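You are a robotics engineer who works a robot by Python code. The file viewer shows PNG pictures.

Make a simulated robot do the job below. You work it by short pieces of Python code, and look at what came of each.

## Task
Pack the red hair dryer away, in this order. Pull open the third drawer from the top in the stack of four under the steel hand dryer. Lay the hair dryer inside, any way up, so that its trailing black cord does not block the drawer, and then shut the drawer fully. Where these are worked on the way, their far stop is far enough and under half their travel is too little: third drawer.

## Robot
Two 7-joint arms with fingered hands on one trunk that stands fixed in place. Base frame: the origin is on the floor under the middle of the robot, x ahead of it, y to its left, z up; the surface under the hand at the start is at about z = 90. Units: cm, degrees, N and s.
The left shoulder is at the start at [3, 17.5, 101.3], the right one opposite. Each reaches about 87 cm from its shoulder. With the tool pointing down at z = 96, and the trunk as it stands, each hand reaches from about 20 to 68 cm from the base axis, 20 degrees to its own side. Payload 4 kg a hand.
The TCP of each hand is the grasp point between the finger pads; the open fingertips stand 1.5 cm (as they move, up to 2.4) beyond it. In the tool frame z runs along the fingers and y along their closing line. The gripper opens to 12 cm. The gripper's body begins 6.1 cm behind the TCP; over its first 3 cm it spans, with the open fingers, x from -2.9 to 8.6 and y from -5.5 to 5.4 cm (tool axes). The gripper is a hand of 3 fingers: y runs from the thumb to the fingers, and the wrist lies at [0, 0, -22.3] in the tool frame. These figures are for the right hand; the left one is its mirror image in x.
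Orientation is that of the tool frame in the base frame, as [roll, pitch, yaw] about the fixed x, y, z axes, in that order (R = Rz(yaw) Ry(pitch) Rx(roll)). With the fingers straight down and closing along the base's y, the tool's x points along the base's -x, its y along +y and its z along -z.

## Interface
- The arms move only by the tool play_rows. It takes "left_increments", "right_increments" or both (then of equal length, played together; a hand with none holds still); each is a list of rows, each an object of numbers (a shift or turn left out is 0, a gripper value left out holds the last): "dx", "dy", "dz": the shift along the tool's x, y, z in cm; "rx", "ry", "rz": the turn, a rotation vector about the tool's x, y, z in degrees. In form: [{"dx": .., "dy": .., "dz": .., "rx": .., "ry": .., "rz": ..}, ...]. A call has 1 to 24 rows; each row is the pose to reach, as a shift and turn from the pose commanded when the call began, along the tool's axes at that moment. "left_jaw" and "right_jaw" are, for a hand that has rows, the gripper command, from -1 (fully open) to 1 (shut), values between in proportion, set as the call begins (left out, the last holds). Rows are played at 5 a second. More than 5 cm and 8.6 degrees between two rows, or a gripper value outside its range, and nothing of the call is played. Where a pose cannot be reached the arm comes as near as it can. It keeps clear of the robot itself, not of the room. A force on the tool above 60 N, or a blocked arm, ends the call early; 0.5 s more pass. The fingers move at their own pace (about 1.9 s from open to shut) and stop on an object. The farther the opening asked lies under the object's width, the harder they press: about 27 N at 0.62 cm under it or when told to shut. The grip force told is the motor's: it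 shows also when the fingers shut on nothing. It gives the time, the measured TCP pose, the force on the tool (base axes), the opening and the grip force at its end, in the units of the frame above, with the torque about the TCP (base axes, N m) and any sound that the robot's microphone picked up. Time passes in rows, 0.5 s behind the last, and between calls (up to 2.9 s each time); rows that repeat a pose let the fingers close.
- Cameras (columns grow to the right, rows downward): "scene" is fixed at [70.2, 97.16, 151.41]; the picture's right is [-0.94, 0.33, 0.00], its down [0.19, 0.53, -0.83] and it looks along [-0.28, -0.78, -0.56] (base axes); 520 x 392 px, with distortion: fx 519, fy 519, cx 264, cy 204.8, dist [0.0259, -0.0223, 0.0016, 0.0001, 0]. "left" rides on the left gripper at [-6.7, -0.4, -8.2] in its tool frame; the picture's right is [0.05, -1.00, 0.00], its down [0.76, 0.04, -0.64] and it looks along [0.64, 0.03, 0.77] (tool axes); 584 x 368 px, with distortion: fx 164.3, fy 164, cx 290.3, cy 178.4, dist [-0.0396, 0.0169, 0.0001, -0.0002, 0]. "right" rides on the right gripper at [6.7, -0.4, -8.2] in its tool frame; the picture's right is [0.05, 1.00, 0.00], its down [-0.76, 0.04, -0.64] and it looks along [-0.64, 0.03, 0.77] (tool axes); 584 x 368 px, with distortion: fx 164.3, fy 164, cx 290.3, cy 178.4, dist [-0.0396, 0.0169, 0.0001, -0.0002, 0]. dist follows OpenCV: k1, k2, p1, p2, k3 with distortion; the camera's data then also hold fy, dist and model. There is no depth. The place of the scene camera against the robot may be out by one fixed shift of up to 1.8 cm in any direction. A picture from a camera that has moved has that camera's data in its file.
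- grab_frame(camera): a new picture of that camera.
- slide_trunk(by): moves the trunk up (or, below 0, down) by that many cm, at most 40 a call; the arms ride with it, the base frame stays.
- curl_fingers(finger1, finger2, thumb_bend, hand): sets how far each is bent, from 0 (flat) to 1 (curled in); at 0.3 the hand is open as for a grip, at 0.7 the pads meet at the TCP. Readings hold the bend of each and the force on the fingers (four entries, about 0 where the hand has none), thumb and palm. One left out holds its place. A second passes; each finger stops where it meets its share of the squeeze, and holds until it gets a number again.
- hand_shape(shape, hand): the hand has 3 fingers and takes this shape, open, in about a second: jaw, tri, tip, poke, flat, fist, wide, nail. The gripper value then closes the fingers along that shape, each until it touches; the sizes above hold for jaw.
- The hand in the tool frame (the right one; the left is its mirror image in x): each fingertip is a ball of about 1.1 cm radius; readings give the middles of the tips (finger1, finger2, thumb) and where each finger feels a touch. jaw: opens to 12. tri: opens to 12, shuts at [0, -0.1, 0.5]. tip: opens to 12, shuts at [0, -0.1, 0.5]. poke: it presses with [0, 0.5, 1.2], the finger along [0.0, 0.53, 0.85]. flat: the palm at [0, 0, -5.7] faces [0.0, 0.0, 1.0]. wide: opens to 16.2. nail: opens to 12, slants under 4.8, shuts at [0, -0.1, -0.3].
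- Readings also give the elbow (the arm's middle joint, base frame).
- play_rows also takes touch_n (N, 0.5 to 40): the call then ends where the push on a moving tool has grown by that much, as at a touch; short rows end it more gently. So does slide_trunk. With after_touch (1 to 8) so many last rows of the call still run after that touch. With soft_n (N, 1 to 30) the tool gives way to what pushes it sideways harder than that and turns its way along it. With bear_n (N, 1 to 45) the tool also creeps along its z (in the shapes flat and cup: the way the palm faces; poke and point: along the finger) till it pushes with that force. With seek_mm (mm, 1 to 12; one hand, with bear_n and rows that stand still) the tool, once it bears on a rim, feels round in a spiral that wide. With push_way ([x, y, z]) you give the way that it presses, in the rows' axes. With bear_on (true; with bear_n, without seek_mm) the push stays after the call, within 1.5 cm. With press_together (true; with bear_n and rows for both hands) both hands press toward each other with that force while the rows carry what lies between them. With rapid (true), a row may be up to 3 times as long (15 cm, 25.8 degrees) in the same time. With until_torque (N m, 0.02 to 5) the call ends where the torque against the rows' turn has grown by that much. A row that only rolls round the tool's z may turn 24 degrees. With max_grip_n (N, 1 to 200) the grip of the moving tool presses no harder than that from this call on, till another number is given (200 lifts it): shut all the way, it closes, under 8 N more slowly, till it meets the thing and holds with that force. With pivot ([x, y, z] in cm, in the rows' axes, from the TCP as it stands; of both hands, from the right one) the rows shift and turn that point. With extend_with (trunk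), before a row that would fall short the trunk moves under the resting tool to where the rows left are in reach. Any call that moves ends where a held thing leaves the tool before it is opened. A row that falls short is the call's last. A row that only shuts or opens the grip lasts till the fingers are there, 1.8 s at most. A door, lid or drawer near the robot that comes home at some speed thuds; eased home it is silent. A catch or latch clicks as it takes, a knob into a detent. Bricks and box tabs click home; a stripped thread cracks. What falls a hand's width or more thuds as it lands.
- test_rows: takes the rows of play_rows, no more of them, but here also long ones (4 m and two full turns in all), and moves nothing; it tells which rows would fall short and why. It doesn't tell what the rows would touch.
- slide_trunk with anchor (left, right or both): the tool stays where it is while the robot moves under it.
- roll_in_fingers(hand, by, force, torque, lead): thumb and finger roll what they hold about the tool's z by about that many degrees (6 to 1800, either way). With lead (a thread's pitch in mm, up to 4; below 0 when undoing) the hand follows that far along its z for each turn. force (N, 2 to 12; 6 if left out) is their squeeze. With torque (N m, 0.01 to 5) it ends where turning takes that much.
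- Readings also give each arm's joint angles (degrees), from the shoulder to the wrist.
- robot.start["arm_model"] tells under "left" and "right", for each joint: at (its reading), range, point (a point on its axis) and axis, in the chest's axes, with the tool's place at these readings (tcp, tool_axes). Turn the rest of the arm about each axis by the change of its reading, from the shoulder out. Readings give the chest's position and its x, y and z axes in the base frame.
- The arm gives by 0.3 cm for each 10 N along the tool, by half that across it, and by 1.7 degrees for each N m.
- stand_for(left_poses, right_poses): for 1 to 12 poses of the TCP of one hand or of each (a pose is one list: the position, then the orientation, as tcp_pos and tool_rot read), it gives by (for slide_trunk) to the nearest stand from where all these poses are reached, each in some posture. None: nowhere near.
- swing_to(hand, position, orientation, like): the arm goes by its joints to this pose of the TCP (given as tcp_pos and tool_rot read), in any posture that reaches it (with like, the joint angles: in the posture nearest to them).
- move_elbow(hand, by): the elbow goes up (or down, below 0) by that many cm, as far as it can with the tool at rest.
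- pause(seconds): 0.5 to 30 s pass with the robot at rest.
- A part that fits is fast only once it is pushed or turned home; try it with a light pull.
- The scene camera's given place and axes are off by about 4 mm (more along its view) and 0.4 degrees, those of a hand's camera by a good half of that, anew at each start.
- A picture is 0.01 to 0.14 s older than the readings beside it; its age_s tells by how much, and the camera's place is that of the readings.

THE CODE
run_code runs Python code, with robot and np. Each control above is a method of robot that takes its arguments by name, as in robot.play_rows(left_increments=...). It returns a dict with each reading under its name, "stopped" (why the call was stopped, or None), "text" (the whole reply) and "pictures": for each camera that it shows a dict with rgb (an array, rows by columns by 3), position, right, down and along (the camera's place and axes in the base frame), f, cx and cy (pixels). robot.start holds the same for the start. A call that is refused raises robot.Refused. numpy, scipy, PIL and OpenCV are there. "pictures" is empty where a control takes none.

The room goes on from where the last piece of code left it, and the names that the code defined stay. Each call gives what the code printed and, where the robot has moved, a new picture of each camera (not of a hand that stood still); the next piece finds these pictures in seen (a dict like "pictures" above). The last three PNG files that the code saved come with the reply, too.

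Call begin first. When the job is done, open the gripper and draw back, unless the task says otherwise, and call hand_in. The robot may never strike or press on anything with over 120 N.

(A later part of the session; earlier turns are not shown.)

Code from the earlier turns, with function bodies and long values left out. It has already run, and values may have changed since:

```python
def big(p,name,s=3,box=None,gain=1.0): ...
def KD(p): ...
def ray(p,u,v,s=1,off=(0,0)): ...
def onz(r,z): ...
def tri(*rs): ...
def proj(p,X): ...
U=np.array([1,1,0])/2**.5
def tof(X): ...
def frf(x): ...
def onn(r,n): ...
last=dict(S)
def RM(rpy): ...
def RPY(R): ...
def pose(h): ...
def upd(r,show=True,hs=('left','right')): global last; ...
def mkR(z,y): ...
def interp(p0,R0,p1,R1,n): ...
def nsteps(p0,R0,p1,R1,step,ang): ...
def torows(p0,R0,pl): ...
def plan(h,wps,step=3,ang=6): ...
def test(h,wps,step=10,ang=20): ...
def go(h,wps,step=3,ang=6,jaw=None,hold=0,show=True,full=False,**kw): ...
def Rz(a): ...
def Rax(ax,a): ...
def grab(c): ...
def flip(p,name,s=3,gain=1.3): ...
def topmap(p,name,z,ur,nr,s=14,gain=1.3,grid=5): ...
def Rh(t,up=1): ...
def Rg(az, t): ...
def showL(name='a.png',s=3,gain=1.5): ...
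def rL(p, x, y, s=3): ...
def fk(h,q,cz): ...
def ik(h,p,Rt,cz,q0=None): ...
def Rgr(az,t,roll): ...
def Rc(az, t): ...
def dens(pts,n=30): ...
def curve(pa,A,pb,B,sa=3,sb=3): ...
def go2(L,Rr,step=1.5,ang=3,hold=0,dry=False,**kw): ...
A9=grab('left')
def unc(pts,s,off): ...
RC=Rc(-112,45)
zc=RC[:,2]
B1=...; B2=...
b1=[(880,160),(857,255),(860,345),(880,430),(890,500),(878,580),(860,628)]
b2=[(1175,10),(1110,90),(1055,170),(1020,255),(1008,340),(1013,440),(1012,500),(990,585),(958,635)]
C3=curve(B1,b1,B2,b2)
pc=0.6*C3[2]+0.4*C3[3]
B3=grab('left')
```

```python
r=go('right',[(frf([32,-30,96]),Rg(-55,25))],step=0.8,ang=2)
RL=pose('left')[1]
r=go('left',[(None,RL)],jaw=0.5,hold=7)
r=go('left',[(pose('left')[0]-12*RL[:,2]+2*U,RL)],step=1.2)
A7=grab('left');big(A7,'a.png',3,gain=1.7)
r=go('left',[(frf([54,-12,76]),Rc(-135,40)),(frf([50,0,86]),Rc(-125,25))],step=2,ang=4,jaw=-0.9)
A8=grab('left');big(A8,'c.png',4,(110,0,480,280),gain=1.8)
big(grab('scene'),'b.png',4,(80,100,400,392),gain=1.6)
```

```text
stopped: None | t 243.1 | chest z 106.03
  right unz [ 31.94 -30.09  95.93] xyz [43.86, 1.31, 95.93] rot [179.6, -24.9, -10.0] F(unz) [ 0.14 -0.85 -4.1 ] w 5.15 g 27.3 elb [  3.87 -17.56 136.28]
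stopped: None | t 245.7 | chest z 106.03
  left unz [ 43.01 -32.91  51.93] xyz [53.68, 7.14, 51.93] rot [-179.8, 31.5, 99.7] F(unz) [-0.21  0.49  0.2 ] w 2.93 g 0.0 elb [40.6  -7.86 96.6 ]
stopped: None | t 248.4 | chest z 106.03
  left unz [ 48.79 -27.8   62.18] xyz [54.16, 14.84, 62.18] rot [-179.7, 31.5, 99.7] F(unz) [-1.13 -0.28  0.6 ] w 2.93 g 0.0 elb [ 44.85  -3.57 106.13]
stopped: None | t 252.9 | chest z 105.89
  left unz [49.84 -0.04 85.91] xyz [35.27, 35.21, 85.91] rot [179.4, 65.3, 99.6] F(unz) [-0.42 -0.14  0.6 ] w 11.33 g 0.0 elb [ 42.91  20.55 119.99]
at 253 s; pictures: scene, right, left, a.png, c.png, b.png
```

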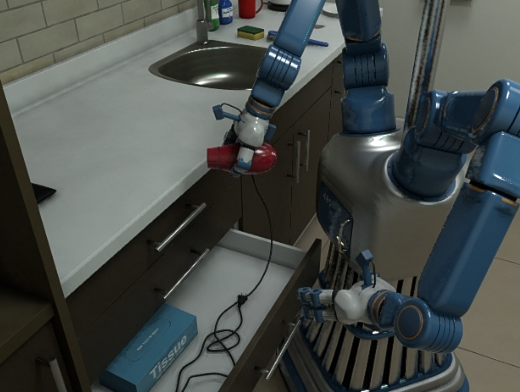

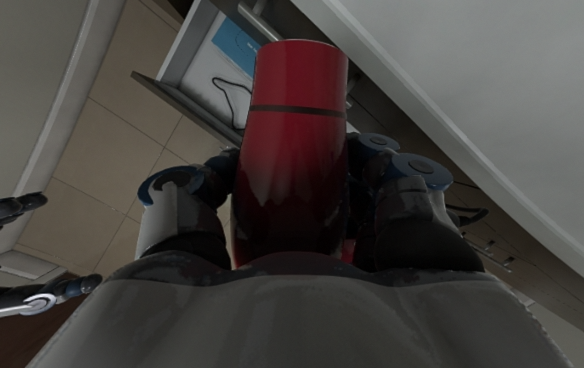

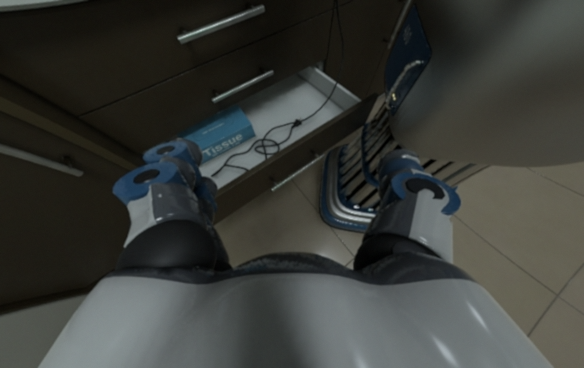

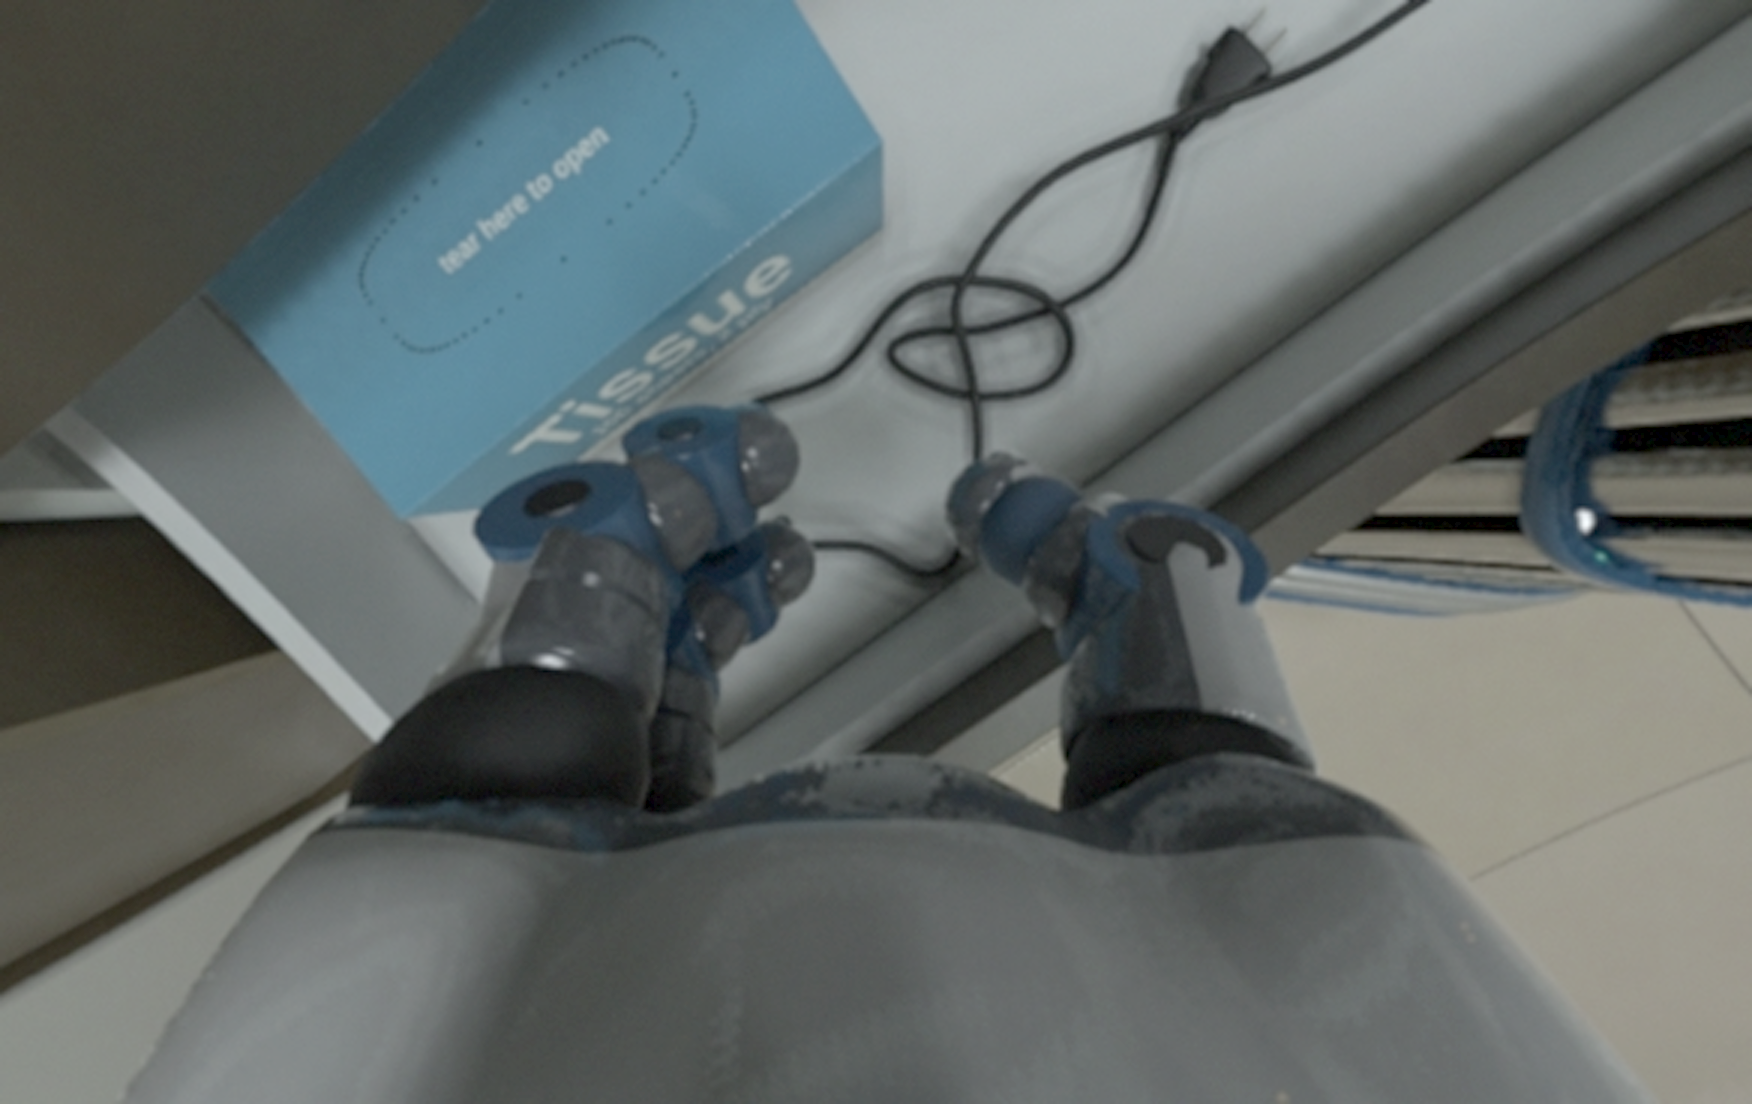

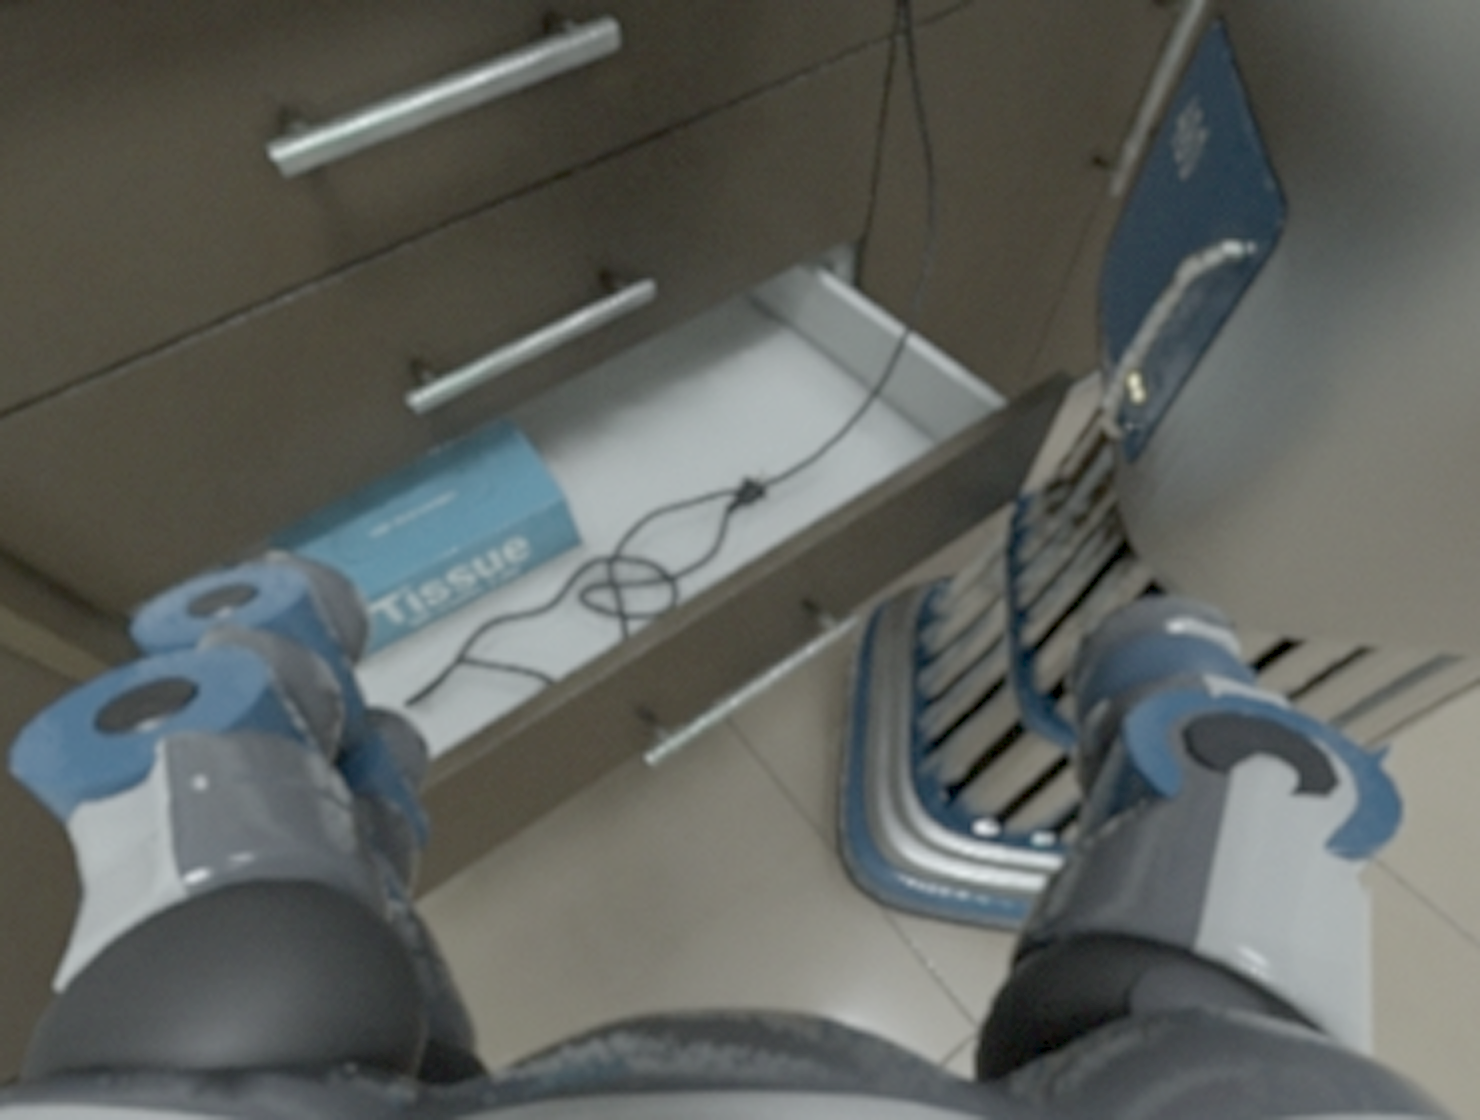

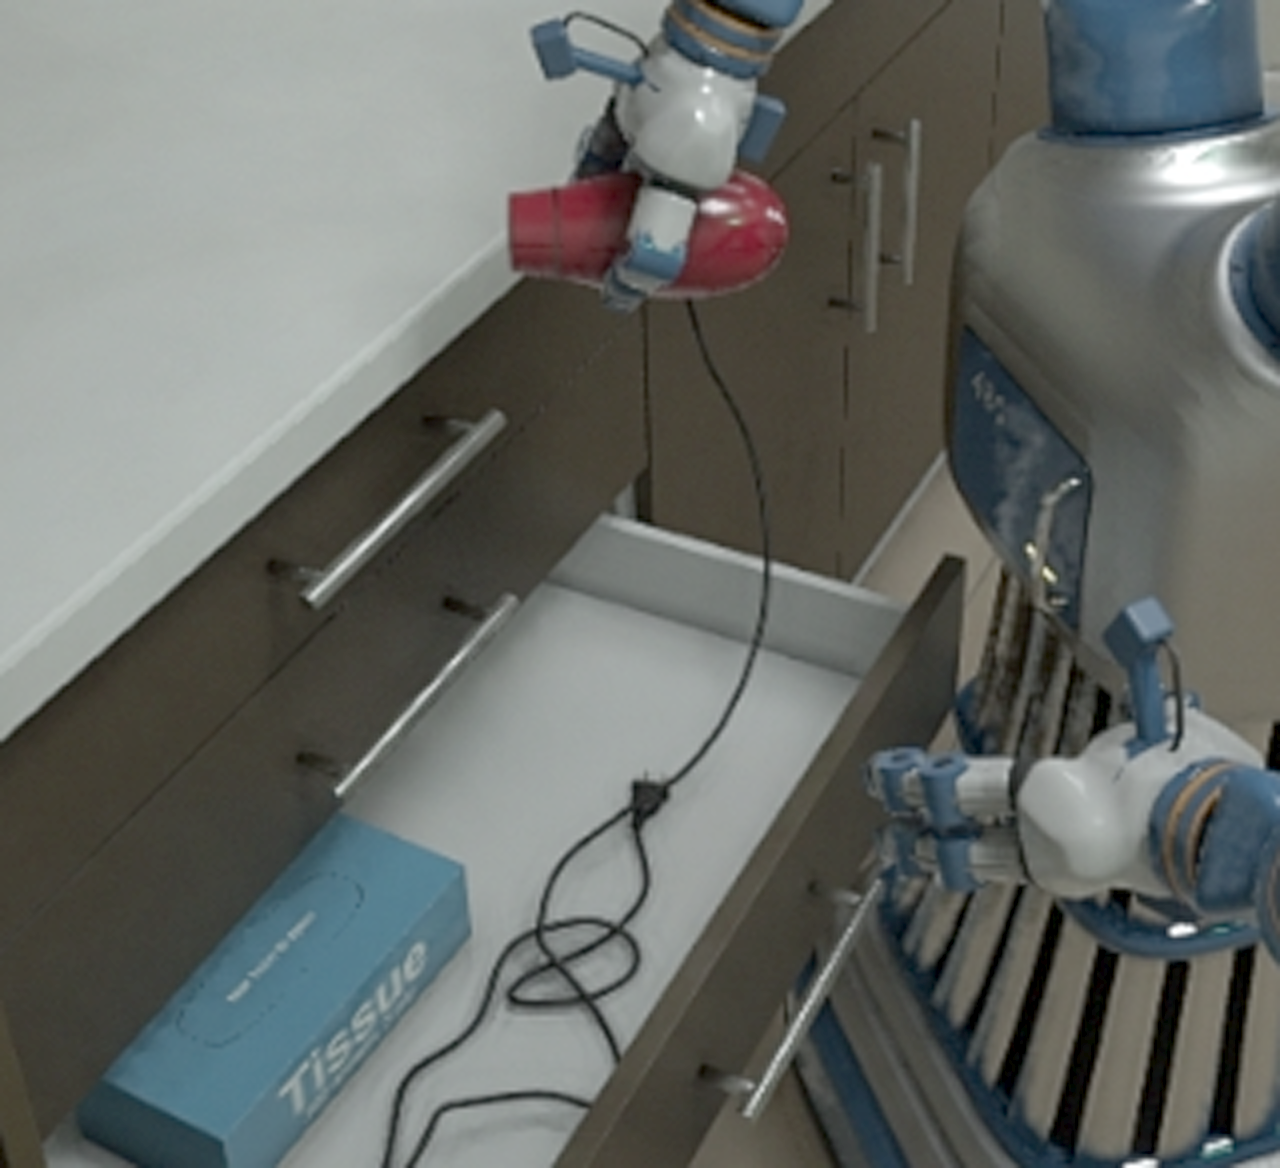

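```python
for nm,a,b in [('floor corner',(1335,312),(1412,315)),('wall top corner',(1468,253),(1578,240)),('box foot',(806,318),(878,318)),('box top',(789,263),(874,260)),('plug',(1035,280),(1110,280)),('handle2 end',(530,85),(662,85))]:
    x,e=tri(ray(B1,*a,3),ray(B2,*b,3));print(nm,tof(x),e)
x,e=tri(ray(B1,1335,312,3),ray(A9,910,205,4,(110,0)),ray(B3,1458,430,3));print('floor corner',tof(x),e)
x,e=tri(ray(B1,806,318,3),ray(A9,541,460,4,(110,0)),ray(A7,884,226,3));print('box foot',tof(x),e)
r=upd(robot.slide_trunk(by=-2))
for u,az in ((40,-52),(43,-52),(45,-50),(42,-60)):
    print(u,az);test('right',[(frf([36,-29,85]),Rg(az,25)),(frf([u,-30,66]),Rg(az,25)),(frf([u,-31,49]),Rg(az,25))],step=4,ang=8)
```

```text
floor corner [  9.84 -21.88  50.3 ] [0.21, 0.21]
wall top corner [  7.41 -21.44  55.41] [0.05, 0.05]
box foot [ 41.29 -36.85  49.3 ] [0.02, 0.02]
box top [ 41.17 -37.25  54.88] [0.04, 0.04]
plug [ 26.56 -32.08  50.59] [0.03, 0.03]
handle2 end [ 48.02 -40.38  65.55] [0.02, 0.02]
floor corner [  9.68 -22.67  50.08] [0.64, 0.48, 0.18]
box foot [ 41.23 -37.23  48.77] [0.05, 0.1, 0.1]
stopped: None | t 253.8 | chest z 104.39
  left unz [49.94  0.05 83.96] xyz [35.28, 35.35, 83.96] rot [179.5, 65.3, 99.6] F(unz) [-0.07 -0.35 -0.6 ] w 11.33 g 0.0 elb [ 42.94  20.53 118.07]
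  right unz [ 32.   -30.12  93.94] xyz [43.92, 1.33, 93.94] rot [179.6, -25.0, -10.1] F(unz) [ 0.07 -0.92 -4.1 ] w 5.17 g 27.2 elb [  3.8  -17.6  134.76]
40 -52
every row is in reach
right fingertips at the last pose, as now bent (base frame): [[51.3, 2.9, 49.3], [48.7, 3.1, 48.0], [50.8, 10.2, 48.8]]
43 -52
every row is in reach
right fingertips at the last pose, as now bent (base frame): [[53.4, 5.0, 49.3], [50.8, 5.2, 48.1], [52.9, 12.3, 48.8]]
45 -50
every row is in reach
right fingertips at the last pose, as now bent (base frame): [[55.0, 6.5, 49.3], [52.3, 6.6, 48.1], [54.2, 13.8, 48.8]]
42 -60
every row is in reach
right fingertips at the last pose, as now bent (base frame): [[52.2, 4.2, 49.3], [49.6, 4.8, 48.1], [52.7, 11.5, 48.8]]
at 254 s; pictures: scene, right, left
```

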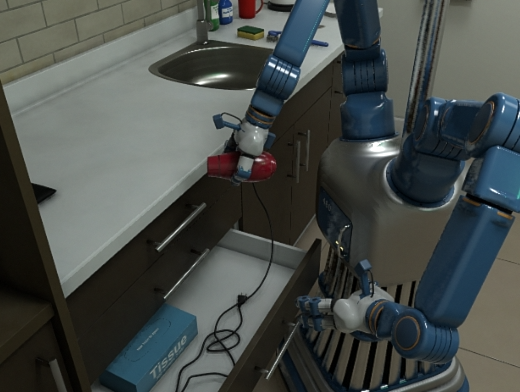

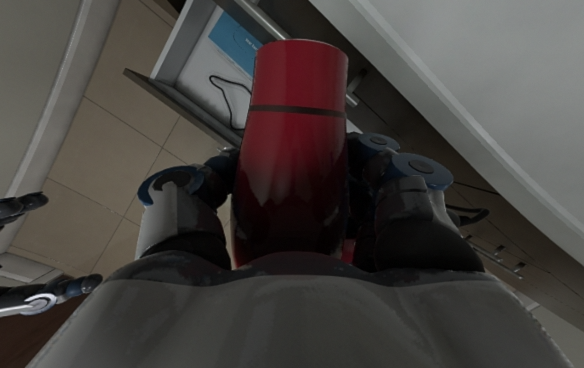

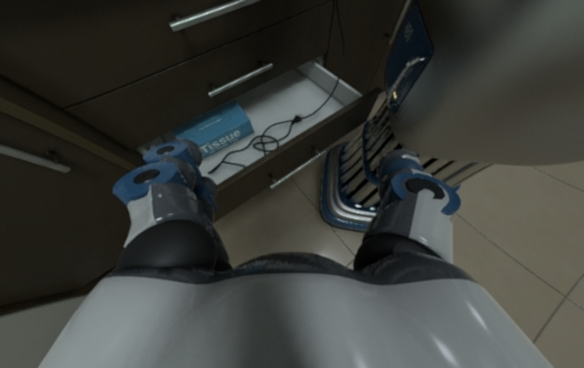

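```python
r=go('left',[(frf([55,3,82]),Rc(-125,15))],step=2,ang=4)
w=[(frf([42,-27,81]),Rg(-48,25)),(frf([49,-27,67]),Rg(-45,25))]
r=test('right',w,step=4,ang=8)
if 'every row is in reach' in r:
    r=go('right',w,step=0.6,ang=2,touch_n=5)
    print(last['right_joint angles'])
    A8=grab('left');big(A8,'c.png',4,(110,0,480,280),gain=1.8)
    big(grab('scene'),'b.png',4,(80,100,400,392),gain=1.6)
```

```text
stopped: None | t 255.6 | chest z 104.38
  left unz [54.82  3.12 81.98] xyz [36.56, 40.97, 81.98] rot [-179.8, 75.0, 100.4] F(unz) [ 0.42  0.85 -0.4 ] w 11.33 g 0.1 elb [ 45.5   21.7  109.85]
every row is in reach
right fingertips at the last pose, as now bent (base frame): [[55.3, 12.2, 67.3], [52.7, 12.1, 66.1], [53.9, 19.4, 66.8]]
stopped: None | t 261.7 | chest z 104.01
  right unz [ 40.64 -27.35  82.75] xyz [48.08, 9.4, 82.75] rot [-179.9, -25.2, -4.3] F(unz) [ 0.71  0.57 -4.  ] w 5.17 g 27.4 elb [ 15.   -12.95 125.86]
stopped: None | t 267.6 | chest z 104.01
  right unz [ 47.1  -26.96  70.71] xyz [52.37, 14.24, 70.71] rot [179.8, -24.7, -0.4] F(unz) [-0.14 -0.42 -4.  ] w 5.19 g 26.6 elb [ 21.77 -13.85 114.52]
stopped: None | t 269.8 | chest z 104.01
  right unz [ 49.01 -26.89  66.99] xyz [53.67, 15.64, 66.99] rot [-179.7, -25.2, 0.2] F(unz) [-0.35  0.07 -4.7 ] w 5.19 g 27.0 elb [ 22.57 -14.13 110.39]
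[-49.4, 88.2, -27.6, 74.2, -15.1, 15.2, 149.1]
at 270 s; pictures: scene, right, left, c.png, b.png
```

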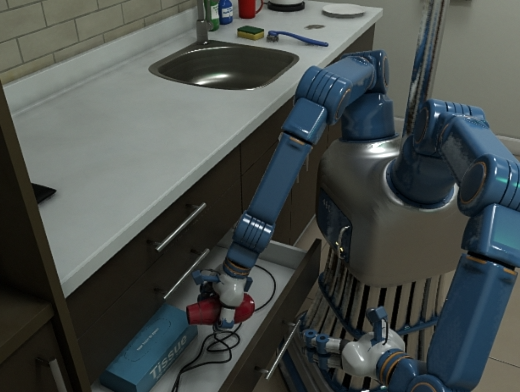

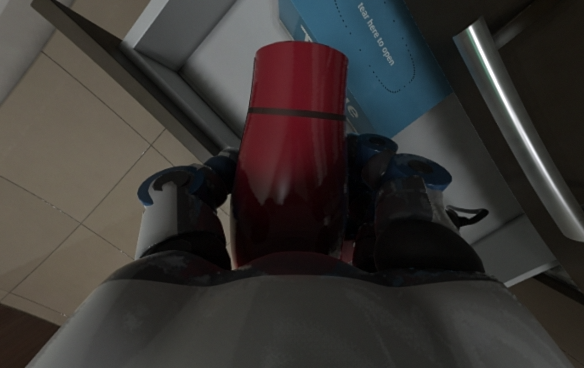

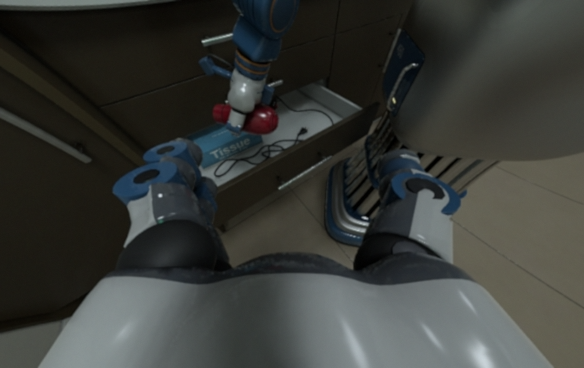

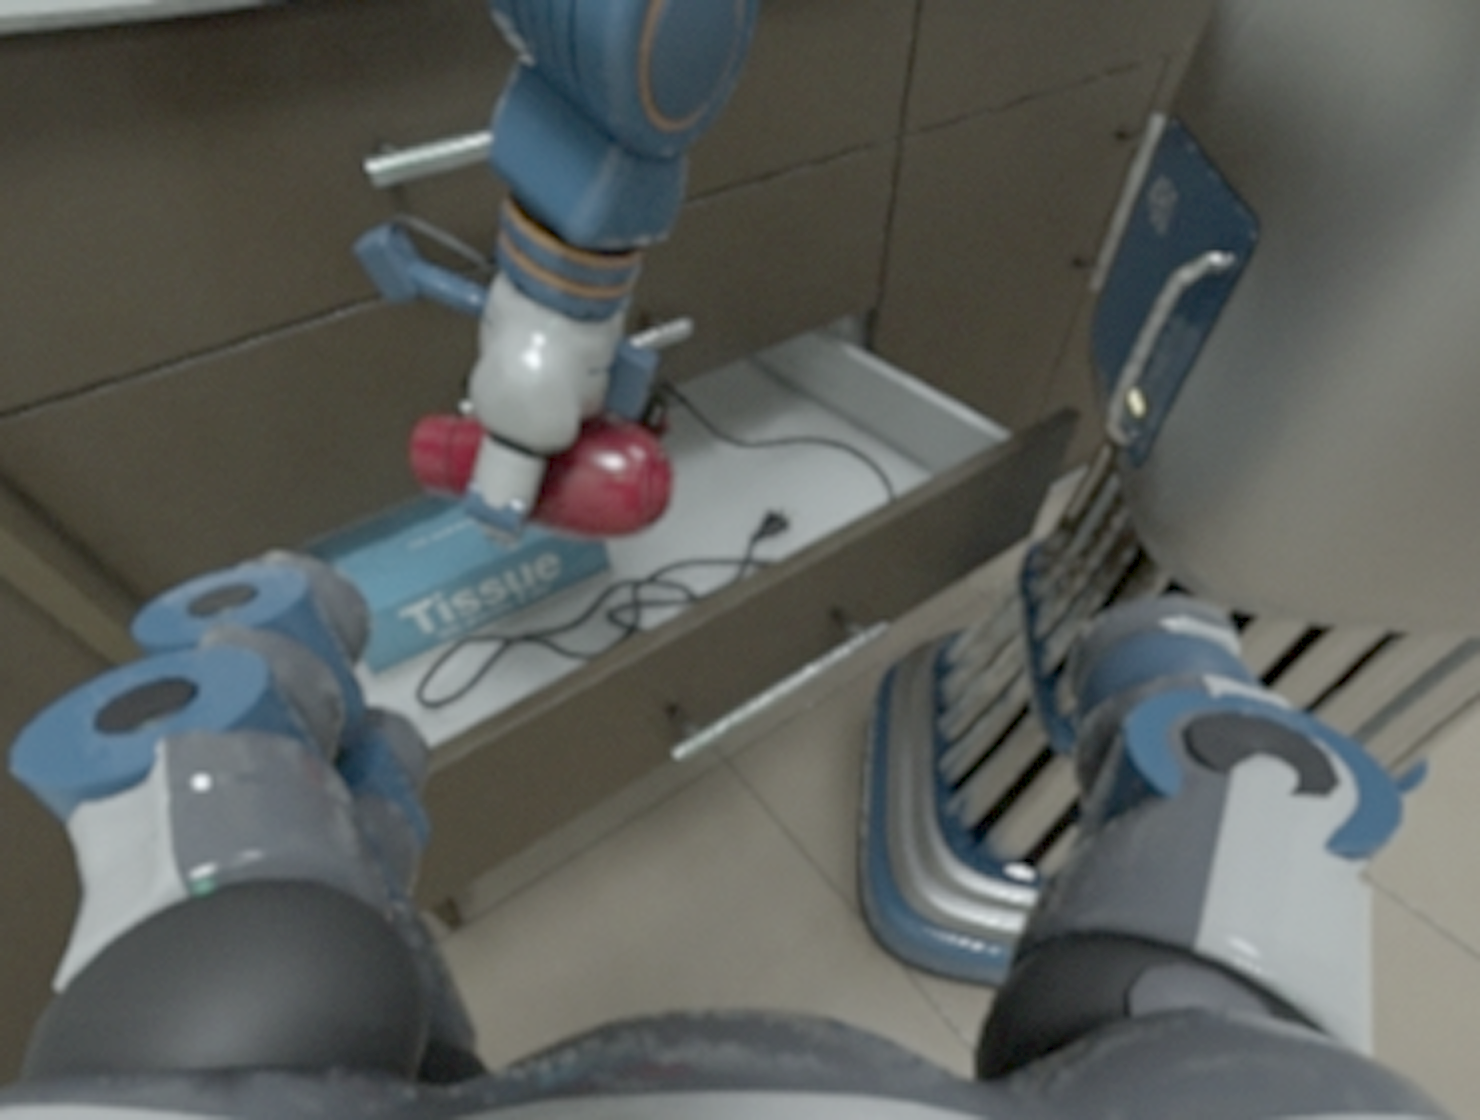

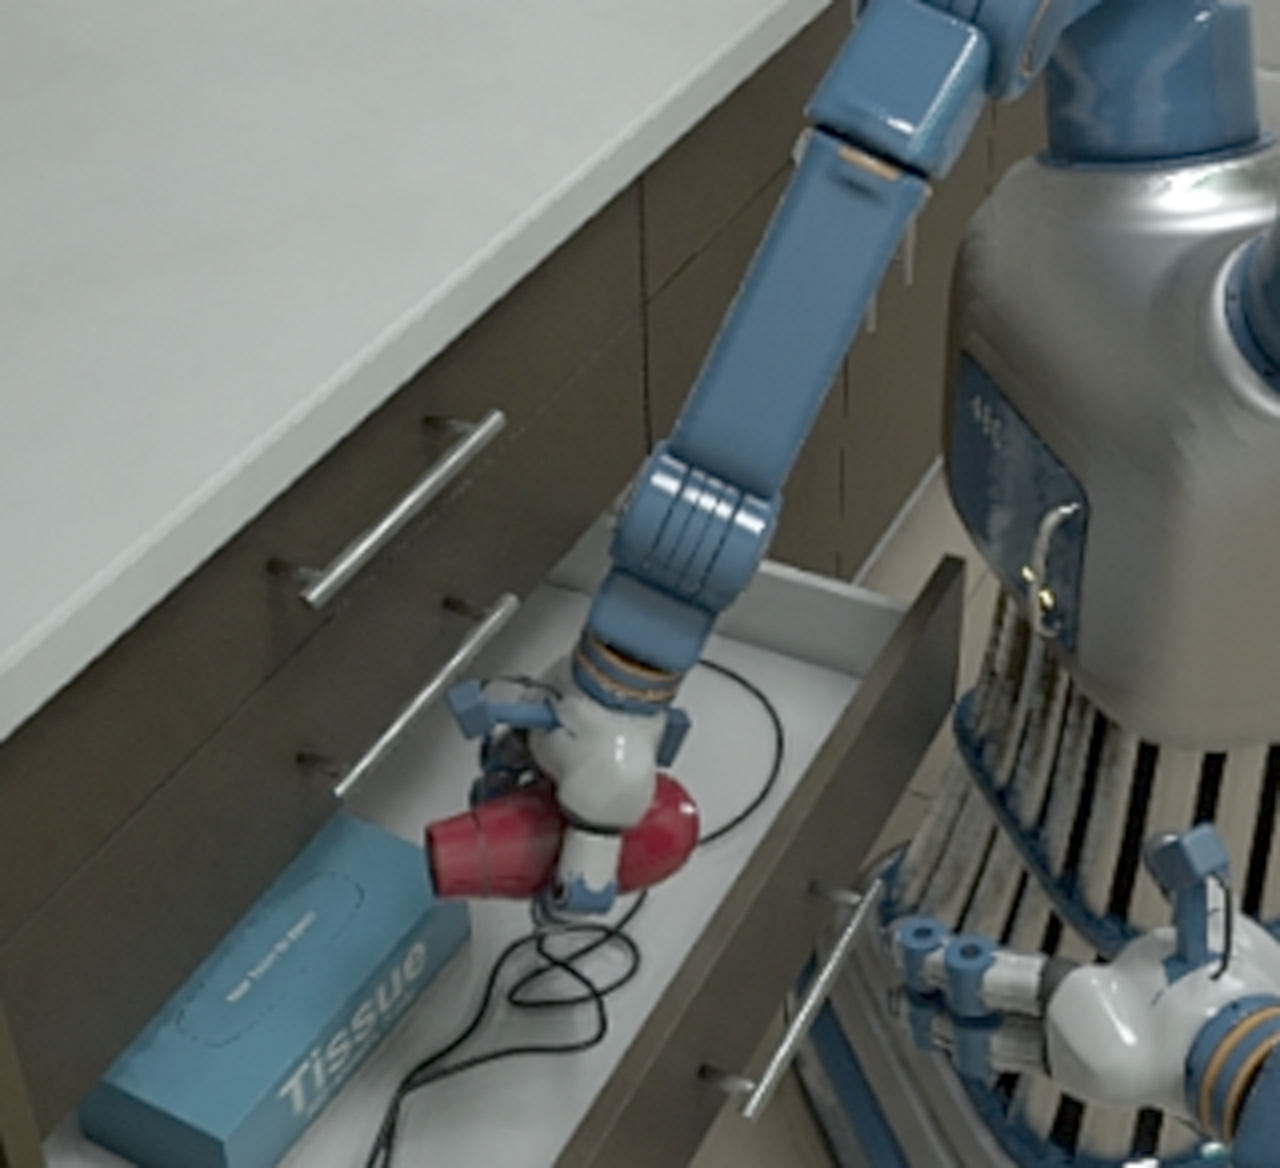

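```python
RD=Rg(-35,25)
w=[(frf([47,-28,62]),Rg(-40,25)),(frf([40.5,-30,58.5]),RD),(frf([40.5,-30.2,55]),RD)]
r=test('right',w+[(frf([40.5,-30.2,51]),RD)],step=4,ang=8)
if 'every row is in reach' in r:
    r=go('right',w,step=0.5,ang=1.5,touch_n=3)
    print(last['right_joint angles'])
    A8=grab('left');big(A8,'c.png',6,(180,40,400,220),gain=1.8)
    big(grab('scene'),'b.png',6,(130,200,350,392),gain=1.6)
```

```text
every row is in reach
right fingertips at the last pose, as now bent (base frame): [[52.2, 4.1, 51.4], [49.6, 3.5, 50.1], [49.7, 10.9, 50.8]]
stopped: None | t 275.1 | chest z 104.01
  right unz [ 41.7  -29.59  59.31] xyz [50.41, 8.56, 59.31] rot [179.7, -25.0, 8.8] F(unz) [ 0.64  0.21 -2.9 ] w 5.16 g 27.1 elb [ 22.98 -15.49 106.89]
stopped: None | t 277.8 | chest z 103.18
  right unz [ 40.6  -30.53  54.93] xyz [50.29, 7.12, 54.93] rot [180.0, -25.3, 10.0] F(unz) [-0.35  0.21 -3.5 ] w 5.16 g 27.4 elb [ 23.2  -15.7  103.24]
[-44.4, 98.9, -32.1, 83.6, -19.5, -9.5, 146.3]
at 278 s; pictures: scene, right, c.png, b.png
```

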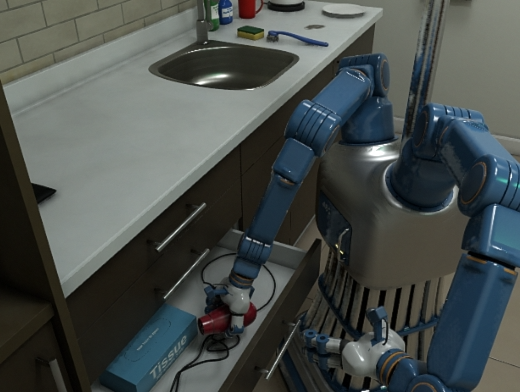

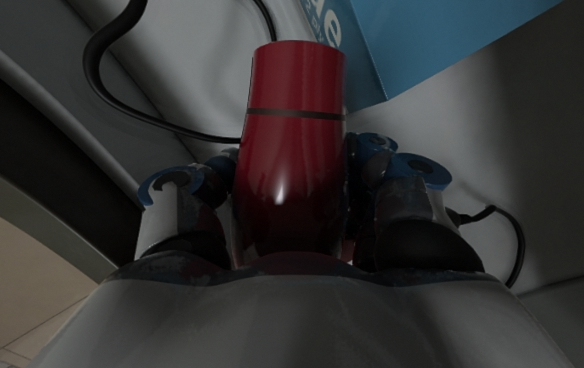

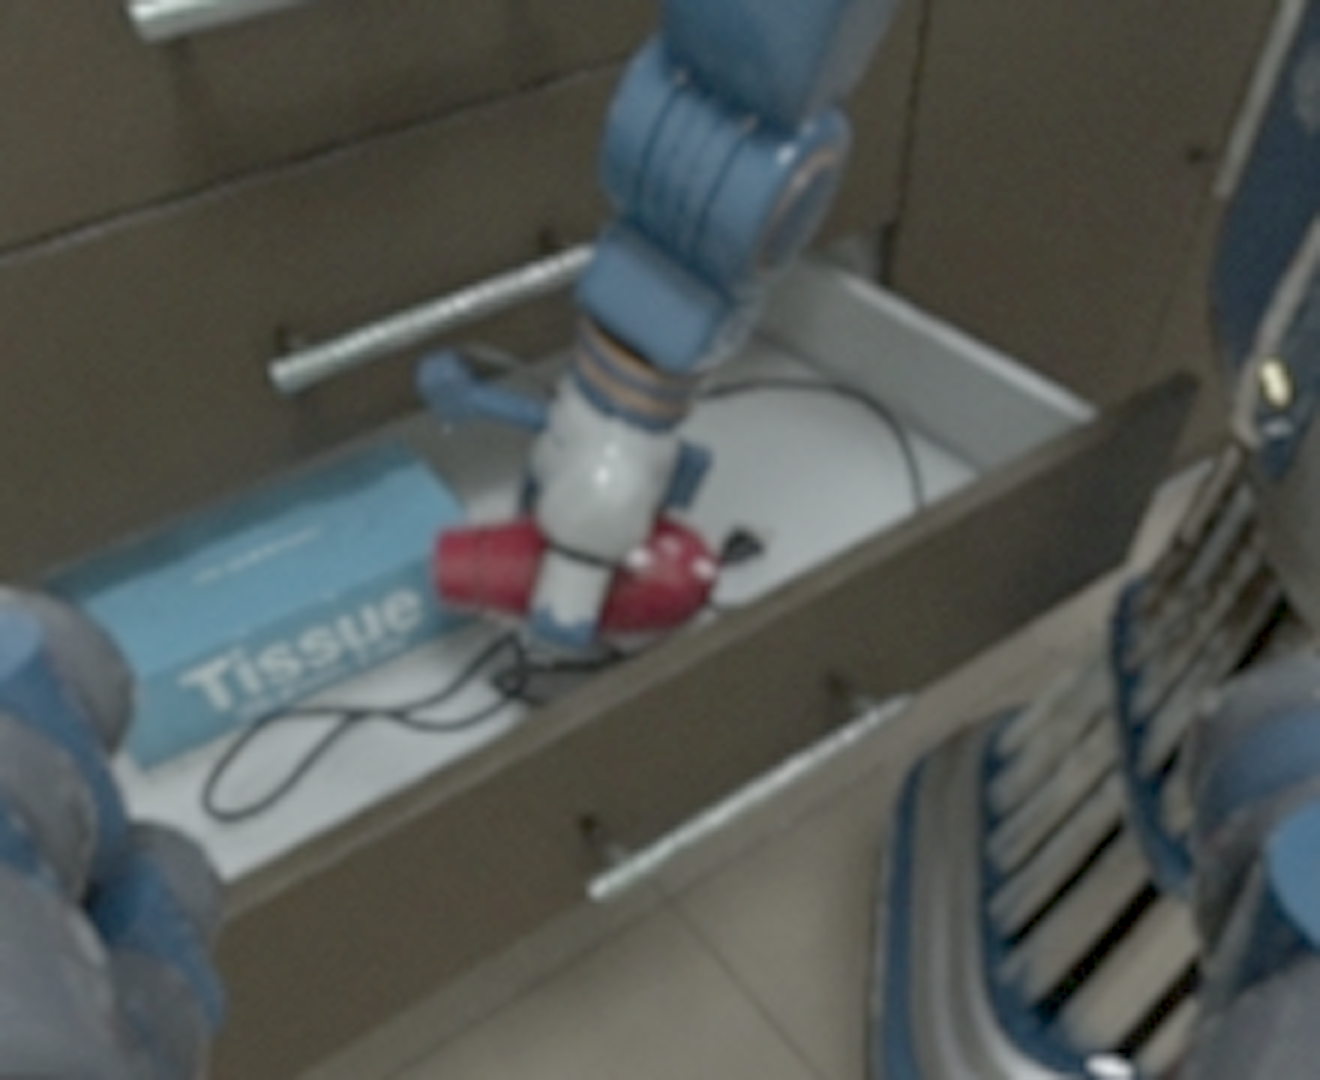

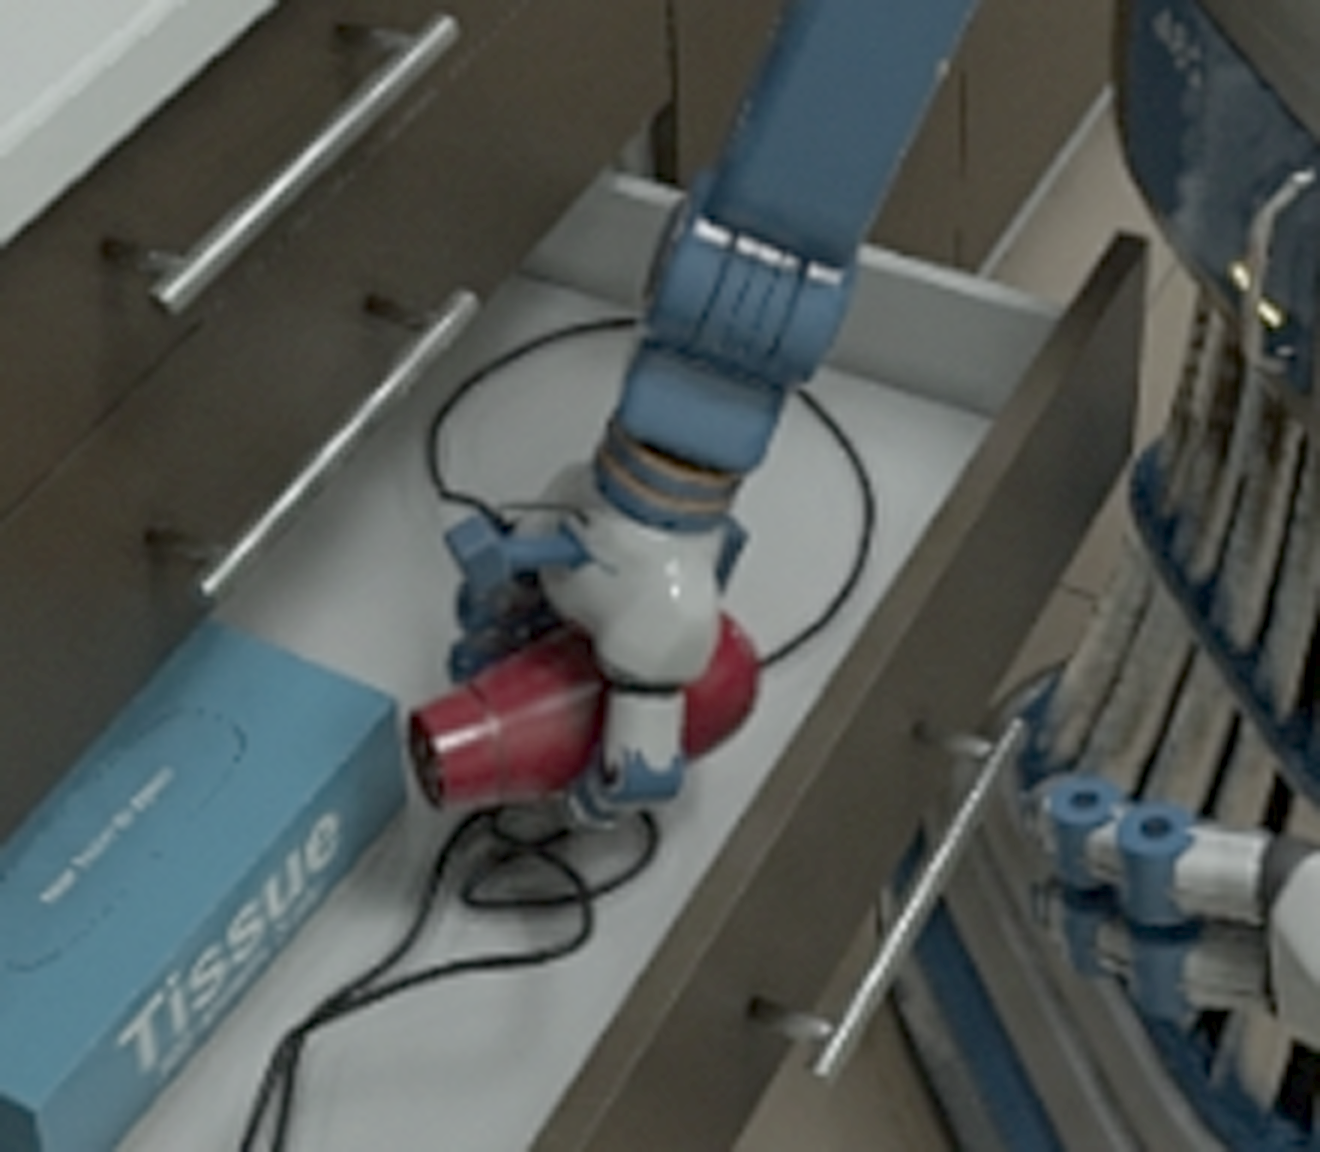

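```python
r=go('right',[(frf([40.3,-30.1,50.8]),RD)],step=0.2,touch_n=3)
r=upd(robot.pause(seconds=0.8),hs=('right',));print(r['right_mean force'],r['right_moment'],r.get('right_touch'))
big(grab('scene'),'b.png',6,(130,200,350,392),gain=1.6)
```

```text
stopped: None | t 282.4 | chest z 103.19
  right unz [ 40.35 -29.91  50.92] xyz [49.68, 7.38, 50.92] rot [-179.9, -24.6, 10.1] F(unz) [ 0.92  0.35 -2.4 ] w 5.14 g 26.9 elb [ 22.93 -15.56  99.12]
stopped: None | t 283.2 | chest z 103.19
  right unz [ 40.35 -29.89  50.92] xyz [49.67, 7.4, 50.92] rot [-179.8, -24.6, 10.1] F(unz) [-0.28 -0.42 -2.3 ] w 5.14 g 26.7 elb [ 22.93 -15.56  99.12]
[0.4, 0.11, -2.76] [0.0, -0.13, 0.02] [[1.49, 2.68, 0.09], [-1.42, 2.92, 0.16], [-0.12, -3.06, 0.05]]
at 283 s; pictures: scene, right, b.png
```

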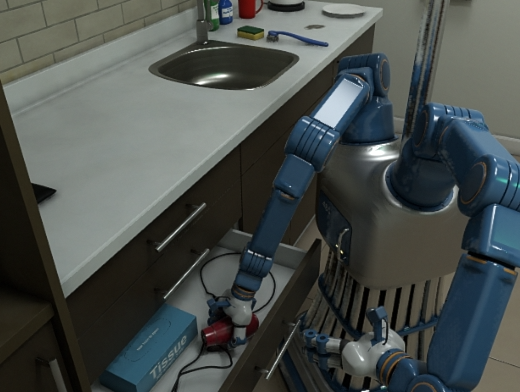

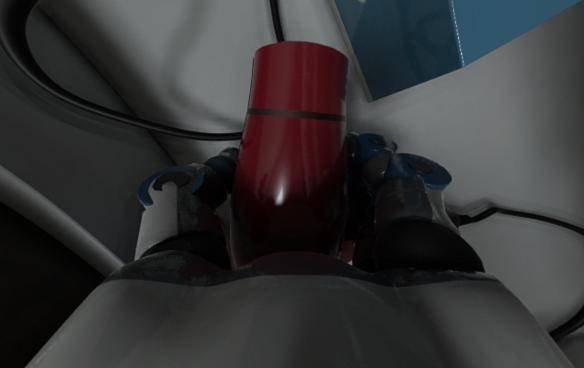

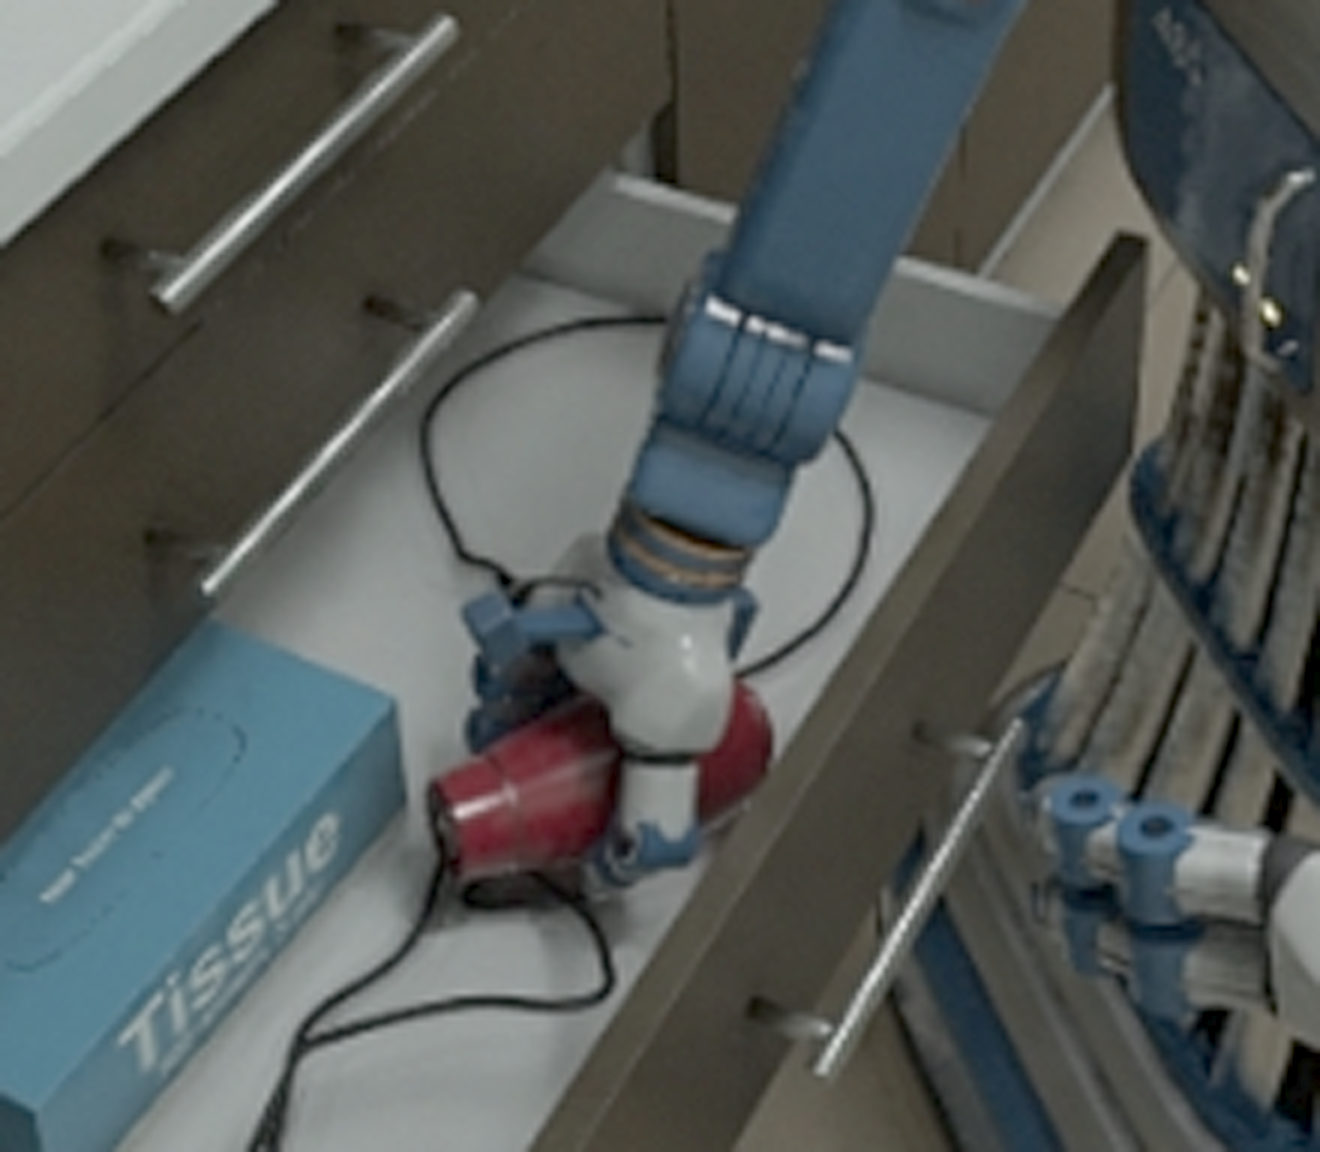

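```python
r=go('right',[(frf([40.3,-30.0,48.8]),RD)],step=0.15,touch_n=2.5)
r=upd(robot.pause(seconds=0.8),hs=('right',));print(r['right_mean force'],r['right_moment'],r.get('right_touch'))
big(grab('scene'),'b.png',6,(130,200,350,392),gain=1.6)
```

```text
stopped: stopped in row 5 (right hand): the force on the tool changed by as much as was asked; the commanded pose now lies on the row's line, as far along as the tool got | t 284.6 | chest z 103.19
  right unz [ 40.35 -29.8   50.57] xyz [49.6, 7.46, 50.57] rot [-179.9, -24.7, 10.0] F(unz) [ 0.28  1.41 -0.9 ] w 5.13 g 26.8 elb [ 22.9  -15.92  98.67]
ENDED, err 1.78
clock: 284.6
left_tcp_pos: [36.58, 40.95, 81.96]
left_tool_rot: [-179.9, 75.1, 100.3]
left_wrist_force: [-0.5, -0.3, -0.6]
left_moment: [0.01, -0.01, 0.01]
left_width: 11.33
left_grasp_force: 0.0
left_shape: jaw
left_bend: [0.32, 0.32, 0.32]
left_finger forces: [0.0, 0.0, 0.0, 0.1, 0.0, 0.0]
left_fingertips: [[-1.52, 6.63, 0.51], [1.56, 6.78, 0.42], [0.0, -6.83, 0.29]]
left_joint angles: [63.4, 54.8, 9.9, 72.8, 29.4, 94.4, -56.0]
left_elbow: [17.04, 47.43, 109.83]
right_tcp_pos: [49.6, 7.46, 50.57]
right_tool_rot: [-179.9, -24.7, 10.0]
right_wrist_force: [-0.8, 1.2, -0.9]
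right_moment: [-0.09,
stopped: None | t 285.4 | chest z 103.19
  right unz [ 40.35 -29.8   50.57] xyz [49.61, 7.46, 50.57] rot [-179.9, -24.7, 10.0] F(unz) [-0.57  0.85 -1.2 ] w 5.13 g 26.8 elb [ 22.86 -15.83  98.68]
[-0.5, 1.12, -0.53] [-0.03, -0.02, 0.0] [[1.47, 2.68, 0.07], [-1.31, 2.94, 0.13], [-0.02, -3.09, -0.12]]
at 285 s; pictures: scene, right, b.png
```

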